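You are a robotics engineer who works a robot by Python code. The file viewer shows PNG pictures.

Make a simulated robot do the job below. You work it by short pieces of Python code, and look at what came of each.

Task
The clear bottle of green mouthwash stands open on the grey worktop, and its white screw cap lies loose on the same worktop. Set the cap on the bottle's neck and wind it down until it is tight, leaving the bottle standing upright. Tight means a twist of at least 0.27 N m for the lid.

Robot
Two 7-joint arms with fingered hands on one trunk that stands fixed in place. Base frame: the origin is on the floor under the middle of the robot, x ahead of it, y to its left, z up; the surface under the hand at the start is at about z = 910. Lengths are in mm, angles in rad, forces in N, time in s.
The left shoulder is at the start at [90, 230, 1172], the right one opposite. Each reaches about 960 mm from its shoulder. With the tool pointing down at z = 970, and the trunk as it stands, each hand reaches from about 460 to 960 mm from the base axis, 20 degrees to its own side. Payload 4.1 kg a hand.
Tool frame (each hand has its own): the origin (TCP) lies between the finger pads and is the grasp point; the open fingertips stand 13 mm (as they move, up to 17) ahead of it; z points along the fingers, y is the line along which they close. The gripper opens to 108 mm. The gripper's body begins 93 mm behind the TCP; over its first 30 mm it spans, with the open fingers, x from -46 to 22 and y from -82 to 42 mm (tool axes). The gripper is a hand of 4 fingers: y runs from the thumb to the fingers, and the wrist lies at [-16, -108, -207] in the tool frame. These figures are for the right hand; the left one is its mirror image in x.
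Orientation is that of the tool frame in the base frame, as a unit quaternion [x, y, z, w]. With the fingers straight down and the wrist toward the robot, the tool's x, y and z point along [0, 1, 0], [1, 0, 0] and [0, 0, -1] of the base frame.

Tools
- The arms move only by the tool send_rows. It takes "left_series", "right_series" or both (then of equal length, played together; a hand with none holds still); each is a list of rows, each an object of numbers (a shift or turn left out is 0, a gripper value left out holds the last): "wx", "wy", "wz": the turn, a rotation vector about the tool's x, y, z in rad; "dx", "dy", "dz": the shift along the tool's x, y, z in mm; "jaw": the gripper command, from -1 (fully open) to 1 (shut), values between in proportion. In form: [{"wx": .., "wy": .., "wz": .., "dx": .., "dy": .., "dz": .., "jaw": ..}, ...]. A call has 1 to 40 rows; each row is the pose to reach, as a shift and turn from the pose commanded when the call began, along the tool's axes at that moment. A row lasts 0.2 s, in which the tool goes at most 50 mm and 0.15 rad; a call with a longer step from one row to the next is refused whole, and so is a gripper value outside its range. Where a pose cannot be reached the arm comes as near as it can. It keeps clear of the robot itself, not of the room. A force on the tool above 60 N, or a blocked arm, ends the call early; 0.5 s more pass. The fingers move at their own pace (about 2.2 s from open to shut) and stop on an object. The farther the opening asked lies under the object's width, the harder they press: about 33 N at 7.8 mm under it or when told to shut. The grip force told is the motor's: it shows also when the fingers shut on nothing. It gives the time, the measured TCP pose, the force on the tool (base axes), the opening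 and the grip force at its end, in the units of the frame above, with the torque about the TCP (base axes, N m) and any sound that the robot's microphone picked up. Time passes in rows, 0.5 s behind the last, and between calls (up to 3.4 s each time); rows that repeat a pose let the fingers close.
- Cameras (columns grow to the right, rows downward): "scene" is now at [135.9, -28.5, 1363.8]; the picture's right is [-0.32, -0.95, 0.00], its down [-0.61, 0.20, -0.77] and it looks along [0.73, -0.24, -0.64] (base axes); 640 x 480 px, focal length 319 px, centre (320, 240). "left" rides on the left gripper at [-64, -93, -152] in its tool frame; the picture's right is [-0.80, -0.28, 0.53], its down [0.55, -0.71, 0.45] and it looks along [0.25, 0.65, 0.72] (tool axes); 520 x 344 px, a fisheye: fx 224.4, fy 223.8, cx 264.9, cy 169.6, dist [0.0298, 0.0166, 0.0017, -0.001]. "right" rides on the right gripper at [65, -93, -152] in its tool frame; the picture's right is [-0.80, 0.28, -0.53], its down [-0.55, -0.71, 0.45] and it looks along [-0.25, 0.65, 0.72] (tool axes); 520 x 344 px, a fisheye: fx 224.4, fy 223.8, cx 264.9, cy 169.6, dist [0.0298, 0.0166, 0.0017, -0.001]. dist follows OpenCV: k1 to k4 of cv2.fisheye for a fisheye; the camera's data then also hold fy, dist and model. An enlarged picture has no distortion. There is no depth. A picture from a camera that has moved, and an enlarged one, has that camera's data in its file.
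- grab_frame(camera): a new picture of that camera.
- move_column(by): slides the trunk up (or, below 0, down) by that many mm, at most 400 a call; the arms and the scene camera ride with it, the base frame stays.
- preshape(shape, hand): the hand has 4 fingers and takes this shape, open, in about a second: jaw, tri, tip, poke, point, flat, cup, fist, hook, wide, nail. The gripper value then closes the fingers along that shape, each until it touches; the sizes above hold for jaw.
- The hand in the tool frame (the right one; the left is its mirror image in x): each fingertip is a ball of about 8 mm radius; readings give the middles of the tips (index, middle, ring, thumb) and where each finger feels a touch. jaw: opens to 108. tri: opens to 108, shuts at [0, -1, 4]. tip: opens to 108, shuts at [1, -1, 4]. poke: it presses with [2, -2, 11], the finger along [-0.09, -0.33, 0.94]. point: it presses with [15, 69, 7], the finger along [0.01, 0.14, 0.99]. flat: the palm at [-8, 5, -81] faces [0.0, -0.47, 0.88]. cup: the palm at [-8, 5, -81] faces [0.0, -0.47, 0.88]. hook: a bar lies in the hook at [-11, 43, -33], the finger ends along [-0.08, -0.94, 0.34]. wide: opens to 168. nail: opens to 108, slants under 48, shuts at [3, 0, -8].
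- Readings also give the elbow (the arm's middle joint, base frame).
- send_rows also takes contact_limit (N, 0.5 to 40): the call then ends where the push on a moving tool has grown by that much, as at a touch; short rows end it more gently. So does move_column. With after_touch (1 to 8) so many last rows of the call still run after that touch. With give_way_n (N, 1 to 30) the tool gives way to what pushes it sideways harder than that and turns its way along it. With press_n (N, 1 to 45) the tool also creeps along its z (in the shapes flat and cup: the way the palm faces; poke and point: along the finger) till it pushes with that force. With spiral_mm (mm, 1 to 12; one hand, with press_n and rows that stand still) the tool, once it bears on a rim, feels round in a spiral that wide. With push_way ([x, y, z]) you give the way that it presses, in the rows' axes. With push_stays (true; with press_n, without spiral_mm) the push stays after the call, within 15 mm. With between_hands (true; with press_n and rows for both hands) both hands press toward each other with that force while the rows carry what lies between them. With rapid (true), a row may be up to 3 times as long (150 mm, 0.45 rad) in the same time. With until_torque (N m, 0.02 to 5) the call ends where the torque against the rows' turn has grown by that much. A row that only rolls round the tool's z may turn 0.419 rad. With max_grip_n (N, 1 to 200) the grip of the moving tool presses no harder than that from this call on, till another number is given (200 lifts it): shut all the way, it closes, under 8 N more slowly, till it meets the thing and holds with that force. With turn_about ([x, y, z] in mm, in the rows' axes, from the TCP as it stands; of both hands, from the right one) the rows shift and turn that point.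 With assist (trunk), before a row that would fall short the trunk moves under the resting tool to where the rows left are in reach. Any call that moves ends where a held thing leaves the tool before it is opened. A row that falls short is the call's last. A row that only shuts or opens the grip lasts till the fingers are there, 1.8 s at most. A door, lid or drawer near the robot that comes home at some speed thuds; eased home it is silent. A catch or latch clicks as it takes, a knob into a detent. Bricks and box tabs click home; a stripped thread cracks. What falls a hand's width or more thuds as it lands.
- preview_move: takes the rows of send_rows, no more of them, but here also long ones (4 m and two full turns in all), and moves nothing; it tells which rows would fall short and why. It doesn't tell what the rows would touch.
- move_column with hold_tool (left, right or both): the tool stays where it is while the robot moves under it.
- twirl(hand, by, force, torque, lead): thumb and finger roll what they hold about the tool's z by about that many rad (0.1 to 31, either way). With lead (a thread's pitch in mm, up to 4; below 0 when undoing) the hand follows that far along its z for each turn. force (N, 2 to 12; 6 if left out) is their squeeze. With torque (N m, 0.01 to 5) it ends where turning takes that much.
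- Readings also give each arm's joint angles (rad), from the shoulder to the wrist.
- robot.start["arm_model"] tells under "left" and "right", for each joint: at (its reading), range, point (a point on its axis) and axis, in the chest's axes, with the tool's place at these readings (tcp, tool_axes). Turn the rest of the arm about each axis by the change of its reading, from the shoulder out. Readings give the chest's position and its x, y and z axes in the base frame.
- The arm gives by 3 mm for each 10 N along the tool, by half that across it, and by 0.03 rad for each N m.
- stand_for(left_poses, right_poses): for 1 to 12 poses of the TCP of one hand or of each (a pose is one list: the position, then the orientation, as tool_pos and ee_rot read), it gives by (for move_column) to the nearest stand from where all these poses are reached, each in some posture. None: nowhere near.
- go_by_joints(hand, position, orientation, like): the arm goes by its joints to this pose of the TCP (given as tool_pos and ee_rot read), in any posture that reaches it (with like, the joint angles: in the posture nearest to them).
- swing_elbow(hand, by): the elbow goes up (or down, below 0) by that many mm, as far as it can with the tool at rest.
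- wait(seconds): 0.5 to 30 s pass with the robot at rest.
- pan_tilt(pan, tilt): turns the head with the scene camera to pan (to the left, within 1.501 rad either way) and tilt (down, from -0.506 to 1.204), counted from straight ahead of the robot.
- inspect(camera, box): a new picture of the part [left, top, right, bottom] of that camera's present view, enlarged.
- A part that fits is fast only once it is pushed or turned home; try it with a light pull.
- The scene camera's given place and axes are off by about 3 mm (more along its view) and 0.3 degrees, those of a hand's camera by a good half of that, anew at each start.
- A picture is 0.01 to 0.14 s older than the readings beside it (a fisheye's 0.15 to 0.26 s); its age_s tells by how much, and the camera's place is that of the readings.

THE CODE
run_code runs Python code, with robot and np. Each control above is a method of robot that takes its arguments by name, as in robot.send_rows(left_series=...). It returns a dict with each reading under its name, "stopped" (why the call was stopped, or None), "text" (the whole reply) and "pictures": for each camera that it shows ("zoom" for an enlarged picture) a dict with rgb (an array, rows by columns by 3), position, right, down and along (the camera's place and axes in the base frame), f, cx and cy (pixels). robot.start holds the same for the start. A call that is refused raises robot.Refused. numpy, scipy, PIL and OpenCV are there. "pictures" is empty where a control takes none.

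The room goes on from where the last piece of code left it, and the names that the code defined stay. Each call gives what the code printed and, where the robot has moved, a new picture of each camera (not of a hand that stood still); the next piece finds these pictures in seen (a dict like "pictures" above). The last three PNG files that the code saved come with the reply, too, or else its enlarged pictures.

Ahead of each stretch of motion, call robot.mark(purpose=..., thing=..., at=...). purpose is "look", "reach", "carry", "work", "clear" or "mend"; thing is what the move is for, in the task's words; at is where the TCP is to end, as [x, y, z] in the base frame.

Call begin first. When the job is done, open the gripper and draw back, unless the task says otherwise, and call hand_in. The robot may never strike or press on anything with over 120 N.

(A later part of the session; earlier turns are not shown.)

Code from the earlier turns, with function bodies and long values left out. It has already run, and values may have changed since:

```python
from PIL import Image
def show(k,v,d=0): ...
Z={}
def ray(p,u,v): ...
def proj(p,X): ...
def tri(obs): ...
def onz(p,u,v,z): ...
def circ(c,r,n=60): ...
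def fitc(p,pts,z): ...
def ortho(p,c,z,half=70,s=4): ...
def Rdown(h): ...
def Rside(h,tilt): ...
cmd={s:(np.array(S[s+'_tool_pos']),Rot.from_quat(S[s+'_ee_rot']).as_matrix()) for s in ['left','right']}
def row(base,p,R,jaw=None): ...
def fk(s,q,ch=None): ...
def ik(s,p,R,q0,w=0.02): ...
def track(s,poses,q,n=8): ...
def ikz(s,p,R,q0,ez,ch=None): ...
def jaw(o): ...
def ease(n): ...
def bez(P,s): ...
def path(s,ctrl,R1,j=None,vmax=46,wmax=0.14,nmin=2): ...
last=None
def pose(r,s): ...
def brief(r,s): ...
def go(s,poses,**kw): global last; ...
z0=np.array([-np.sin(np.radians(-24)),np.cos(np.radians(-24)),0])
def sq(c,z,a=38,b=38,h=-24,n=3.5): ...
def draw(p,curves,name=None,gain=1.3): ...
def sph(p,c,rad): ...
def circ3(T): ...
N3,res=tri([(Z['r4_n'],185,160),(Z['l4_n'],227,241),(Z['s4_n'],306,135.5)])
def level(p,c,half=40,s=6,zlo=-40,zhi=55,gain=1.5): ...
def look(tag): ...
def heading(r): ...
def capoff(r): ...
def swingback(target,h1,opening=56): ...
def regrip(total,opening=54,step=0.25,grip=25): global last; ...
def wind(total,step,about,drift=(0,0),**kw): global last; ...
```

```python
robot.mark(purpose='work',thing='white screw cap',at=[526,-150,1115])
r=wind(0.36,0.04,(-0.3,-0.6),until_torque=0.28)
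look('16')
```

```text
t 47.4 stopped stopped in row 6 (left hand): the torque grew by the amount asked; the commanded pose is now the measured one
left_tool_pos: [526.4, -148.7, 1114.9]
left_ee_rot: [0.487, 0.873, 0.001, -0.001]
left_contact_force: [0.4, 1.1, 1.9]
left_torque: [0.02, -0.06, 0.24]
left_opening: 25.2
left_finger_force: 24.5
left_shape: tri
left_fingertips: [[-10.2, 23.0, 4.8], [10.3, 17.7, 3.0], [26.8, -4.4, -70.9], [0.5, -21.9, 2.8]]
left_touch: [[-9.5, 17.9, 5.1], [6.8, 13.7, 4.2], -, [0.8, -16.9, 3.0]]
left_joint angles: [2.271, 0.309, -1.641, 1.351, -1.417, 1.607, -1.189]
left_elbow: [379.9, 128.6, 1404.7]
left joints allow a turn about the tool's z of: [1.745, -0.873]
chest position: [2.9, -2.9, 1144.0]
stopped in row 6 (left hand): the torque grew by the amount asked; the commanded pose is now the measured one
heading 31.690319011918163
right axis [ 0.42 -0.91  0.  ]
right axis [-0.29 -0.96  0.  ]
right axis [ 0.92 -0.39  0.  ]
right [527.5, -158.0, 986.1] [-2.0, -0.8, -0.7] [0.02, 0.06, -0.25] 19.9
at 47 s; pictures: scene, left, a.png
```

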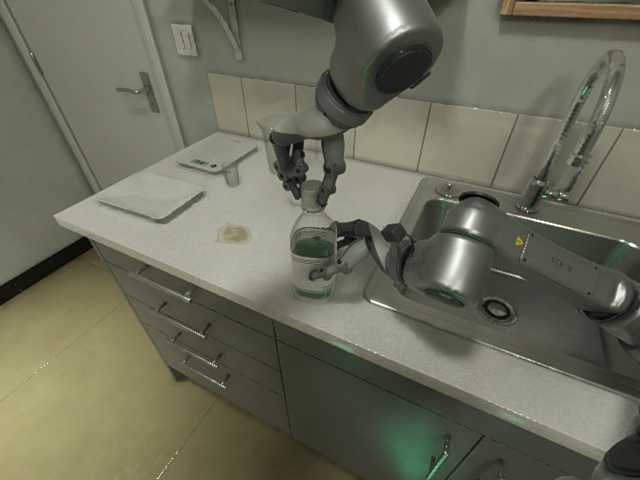

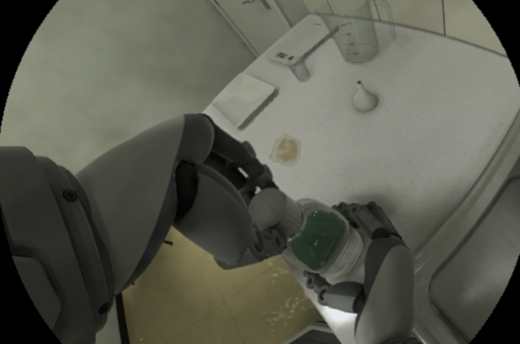

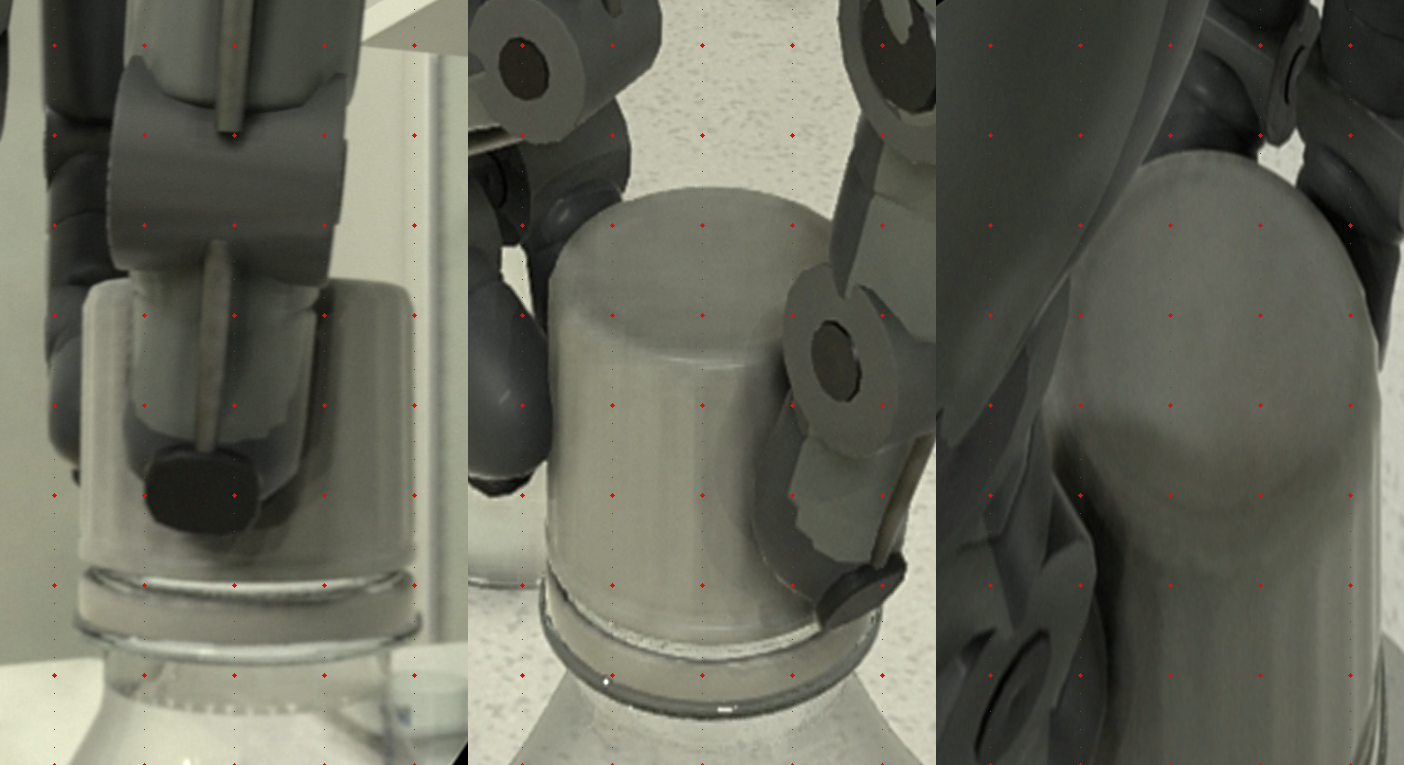

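```python
r=robot.send_rows(left_series=[dict(wz=0.03),dict(wz=0.06),dict(wz=0.08)],turn_about=[-0.3,-0.6,0.0],until_torque=0.3)
last=r; cmd['left']=pose(r,'left'); brief(r,'left'); print(heading(r))
look('17')
```

```text
t 48.5 stopped None
left_tool_pos: [526.0, -148.6, 1115.0]
left_ee_rot: [0.52, 0.854, 0.001, -0.001]
left_contact_force: [0.0, 0.5, -0.5]
left_torque: [0.1, -0.09, 0.4]
left_opening: 25.3
left_finger_force: 24.4
left_shape: tri
left_fingertips: [[-9.3, 23.2, 4.2], [10.3, 17.7, 3.0], [26.8, -4.4, -70.9], [0.5, -21.9, 2.8]]
left_touch: [[-9.5, 19.4, 4.5], [6.4, 14.0, 6.4], -, [0.0, -17.8, 2.5]]
left_joint angles: [2.265, 0.332, -1.627, 1.388, -1.442, 1.569, -1.234]
left_elbow: [380.8, 142.2, 1407.6]
left joints allow a turn about the tool's z of: [1.571, -0.873]
chest position: [3.0, -2.9, 1144.1]
27.325535934172652
right axis [ 0.42 -0.91  0.  ]
right axis [-0.29 -0.96  0.  ]
right axis [ 0.89 -0.46  0.  ]
right [527.5, -158.3, 986.2] [1.0, 0.1, 0.4] [-0.02, 0.01, -0.41] 19.8
at 49 s; pictures: scene, left, a.png
```

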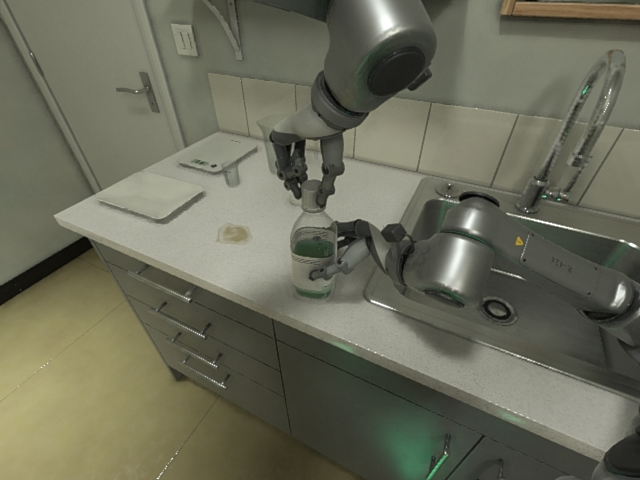

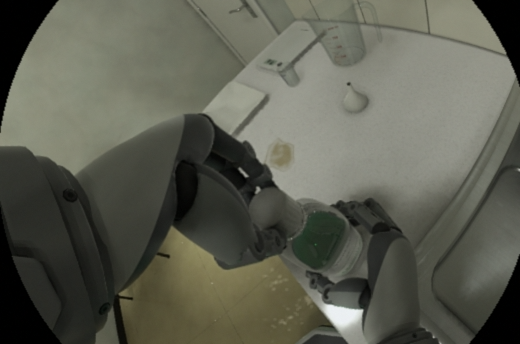

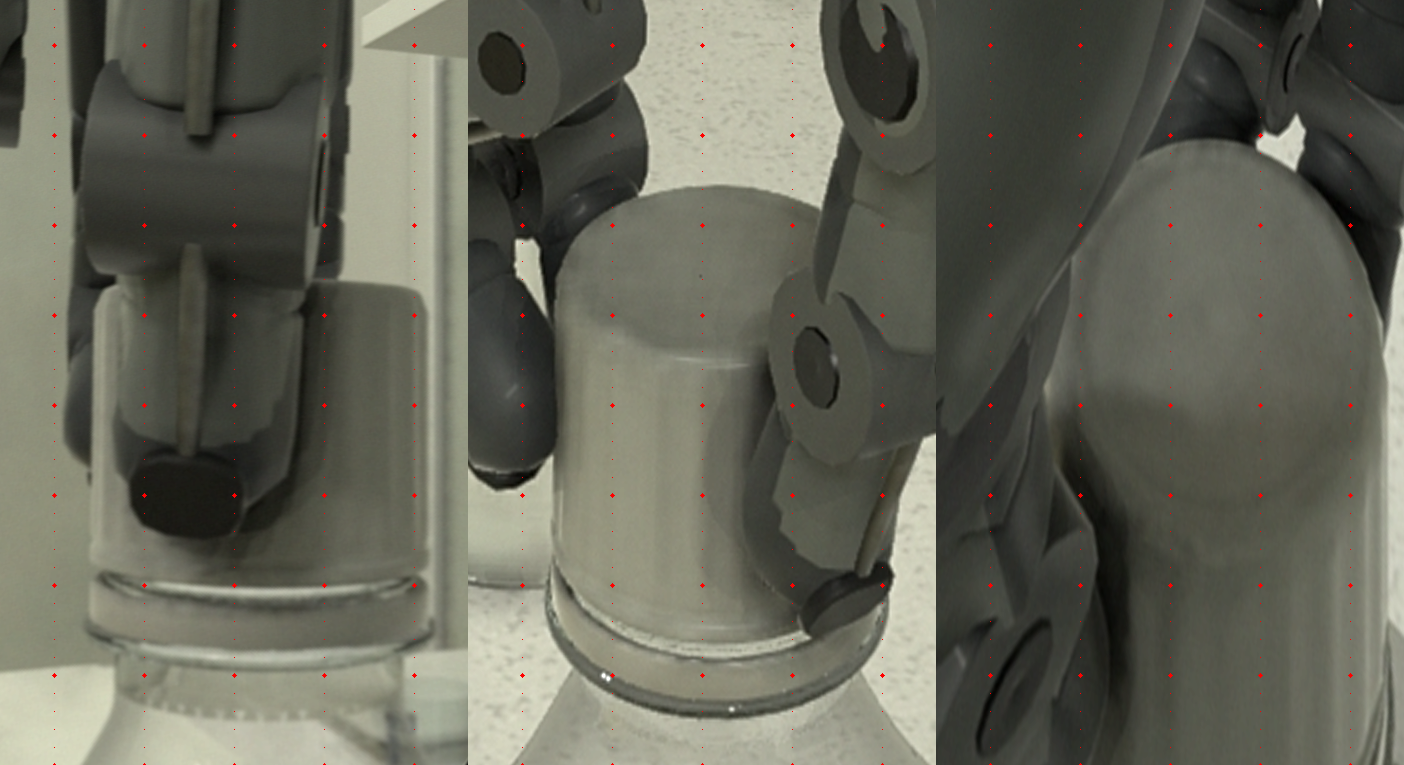

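```python
p0,R0=cmd['left']; END=np.array([545,-40,1230.])
robot.mark(purpose='clear',thing='white screw cap',at=END.tolist())
P=[(p0,R0,jaw(56))]+path('left',[p0+[0,0,85],END],Rdown(15),j=-1.0,vmax=40)
r=go('left',P)
Z['r18']=robot.inspect(camera='right',box=[70,10,220,160])['pictures']['zoom']
Z['s18']=robot.inspect(camera='scene',box=[270,145,360,225])['pictures']['zoom']
Image.fromarray(np.hstack([level(Z[k],N3,28,11,-50,20) for k in ['r18','s18']])).save('a.png')
print(last['right_tool_pos'],last['right_contact_force'],last['right_torque'])
```

```text
t 52.2 stopped None
left_tool_pos: [546.6, -39.1, 1227.7]
left_ee_rot: [0.617, 0.787, -0.001, 0.001]
left_contact_force: [-0.2, -0.4, -0.4]
left_torque: [-0.02, 0.0, 0.0]
left_opening: 106.6
left_finger_force: 0.1
left_shape: tri
left_fingertips: [[-10.1, 61.6, 3.4], [8.8, 61.0, 4.5], [26.7, -8.3, -60.9], [8.0, -61.2, 1.9]]
left_joint angles: [2.29, 0.71, -1.543, 1.531, -1.449, 1.545, -1.641]
left_elbow: [359.9, 277.2, 1445.2]
left joints allow a turn about the tool's z of: [1.222, -1.571]
chest position: [4.0, -0.5, 1145.2]
err [ 1.6  0.9 -2.3] [-0.0028, -0.0004, -0.0208]
right axis [ 0.42 -0.91  0.  ]
right axis [-0.29 -0.96  0.  ]
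[526.6, -156.7, 985.8] [-0.2, 0.4, -0.2] [-0.03, 0.0, 0.01]
at 52 s; pictures: scene, left, a.png
```

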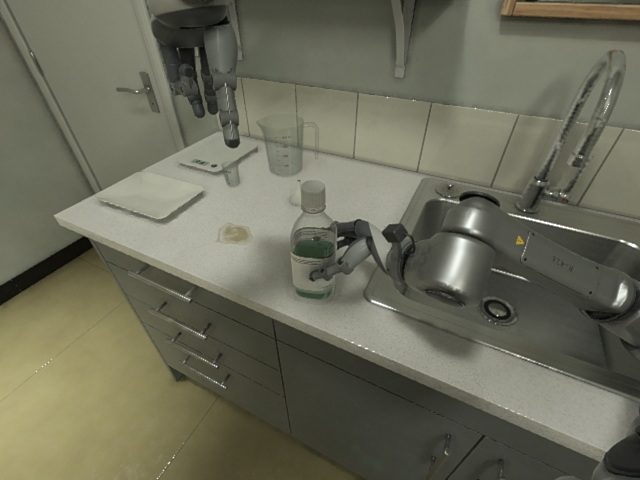

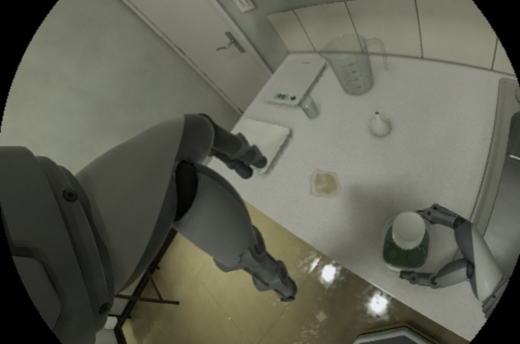

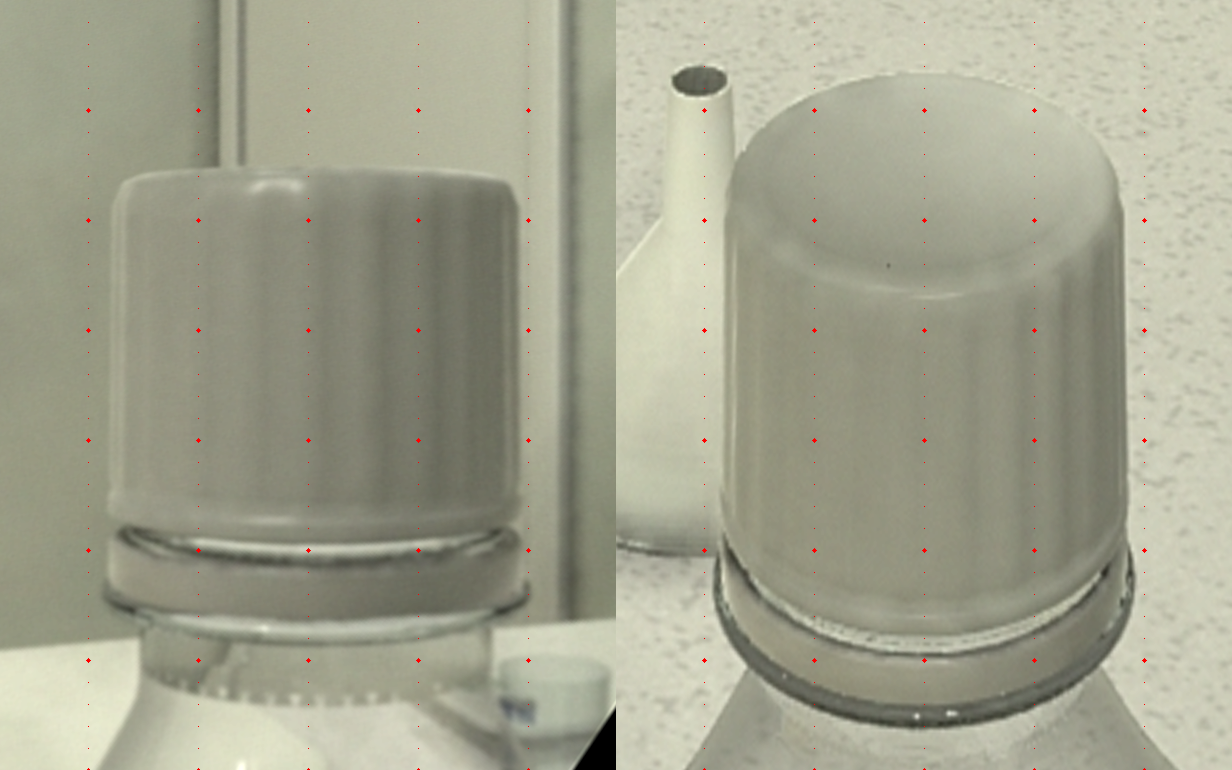

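```python
p0,R0=pose(last,'right'); cmd['right']=(p0,R0)
END=p0-z0*125+[0,0,110]
robot.mark(purpose='clear',thing='bottle of mouthwash',at=END.round(1).tolist())
P=[(p0,R0,-1.0)]+path('right',[p0-z0*75+[0,0,25],END],R0,vmax=36)
print(robot.preview_move(right_series=[row(cmd['right'],*p) for p in P])['text'])
r=go('right',P)
Z['end']=robot.inspect(camera='scene',box=[150,100,450,330])['pictures']['zoom']
Z['endb']=robot.inspect(camera='scene',box=[260,165,380,305])['pictures']['zoom']
```

```text
every row is in reach
right fingertips at the last pose, as now bent (base frame): [[517.0, -281.0, 1101.0], [514.0, -290.0, 1086.0], [507.0, -301.0, 1072.0], [437.0, -253.0, 1091.0]]
t 59.3 stopped None
right_tool_pos: [475.7, -271.5, 1096.4]
right_ee_rot: [0.732, 0.463, 0.419, -0.271]
right_contact_force: [-0.2, -0.4, -0.6]
right_torque: [0.01, 0.01, -0.02]
right_opening: 103.7
right_finger_force: 0.0
right_shape: jaw
right_fingertips: [[9.4, 61.1, 2.6], [-10.5, 61.6, 4.6], [-28.2, 62.3, 0.2], [-7.1, -61.2, 2.2]]
right_joint angles: [-0.269, 1.539, 0.508, 2.332, -1.813, 0.668, -1.468]
right_elbow: [61.7, -623.1, 1143.2]
right joints allow a turn about the tool's z of: [5.236, -0.349]
chest position: [2.9, -2.7, 1143.7]
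err [-0.06 -0.61  0.6 ] [0.0018, -0.0009, -0.002]
at 59 s; pictures: scene, right, 117_zoom.png, 118_zoom.png
```

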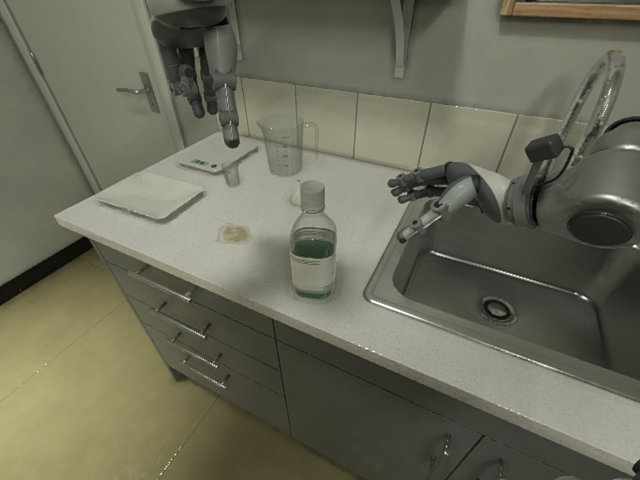

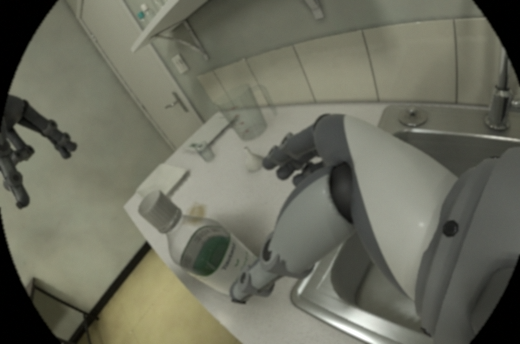

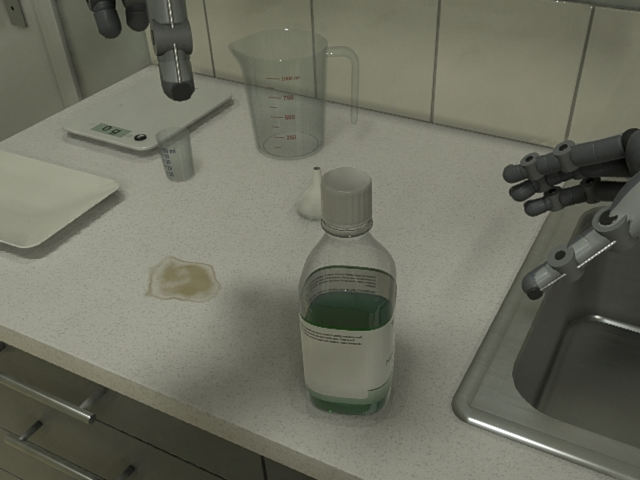

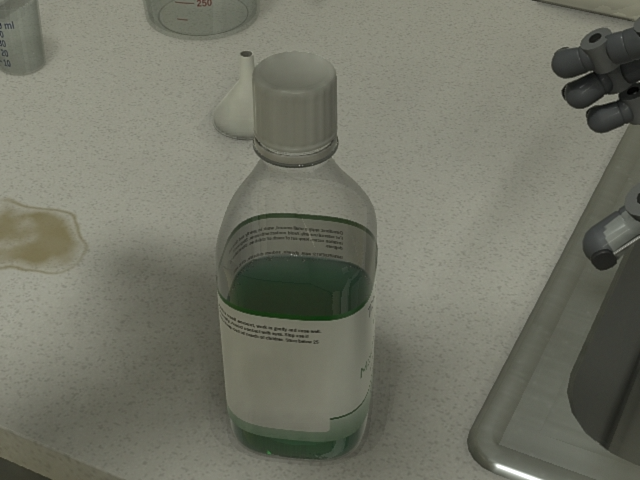

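Request:
hand_in()

```text
Handed in.
```

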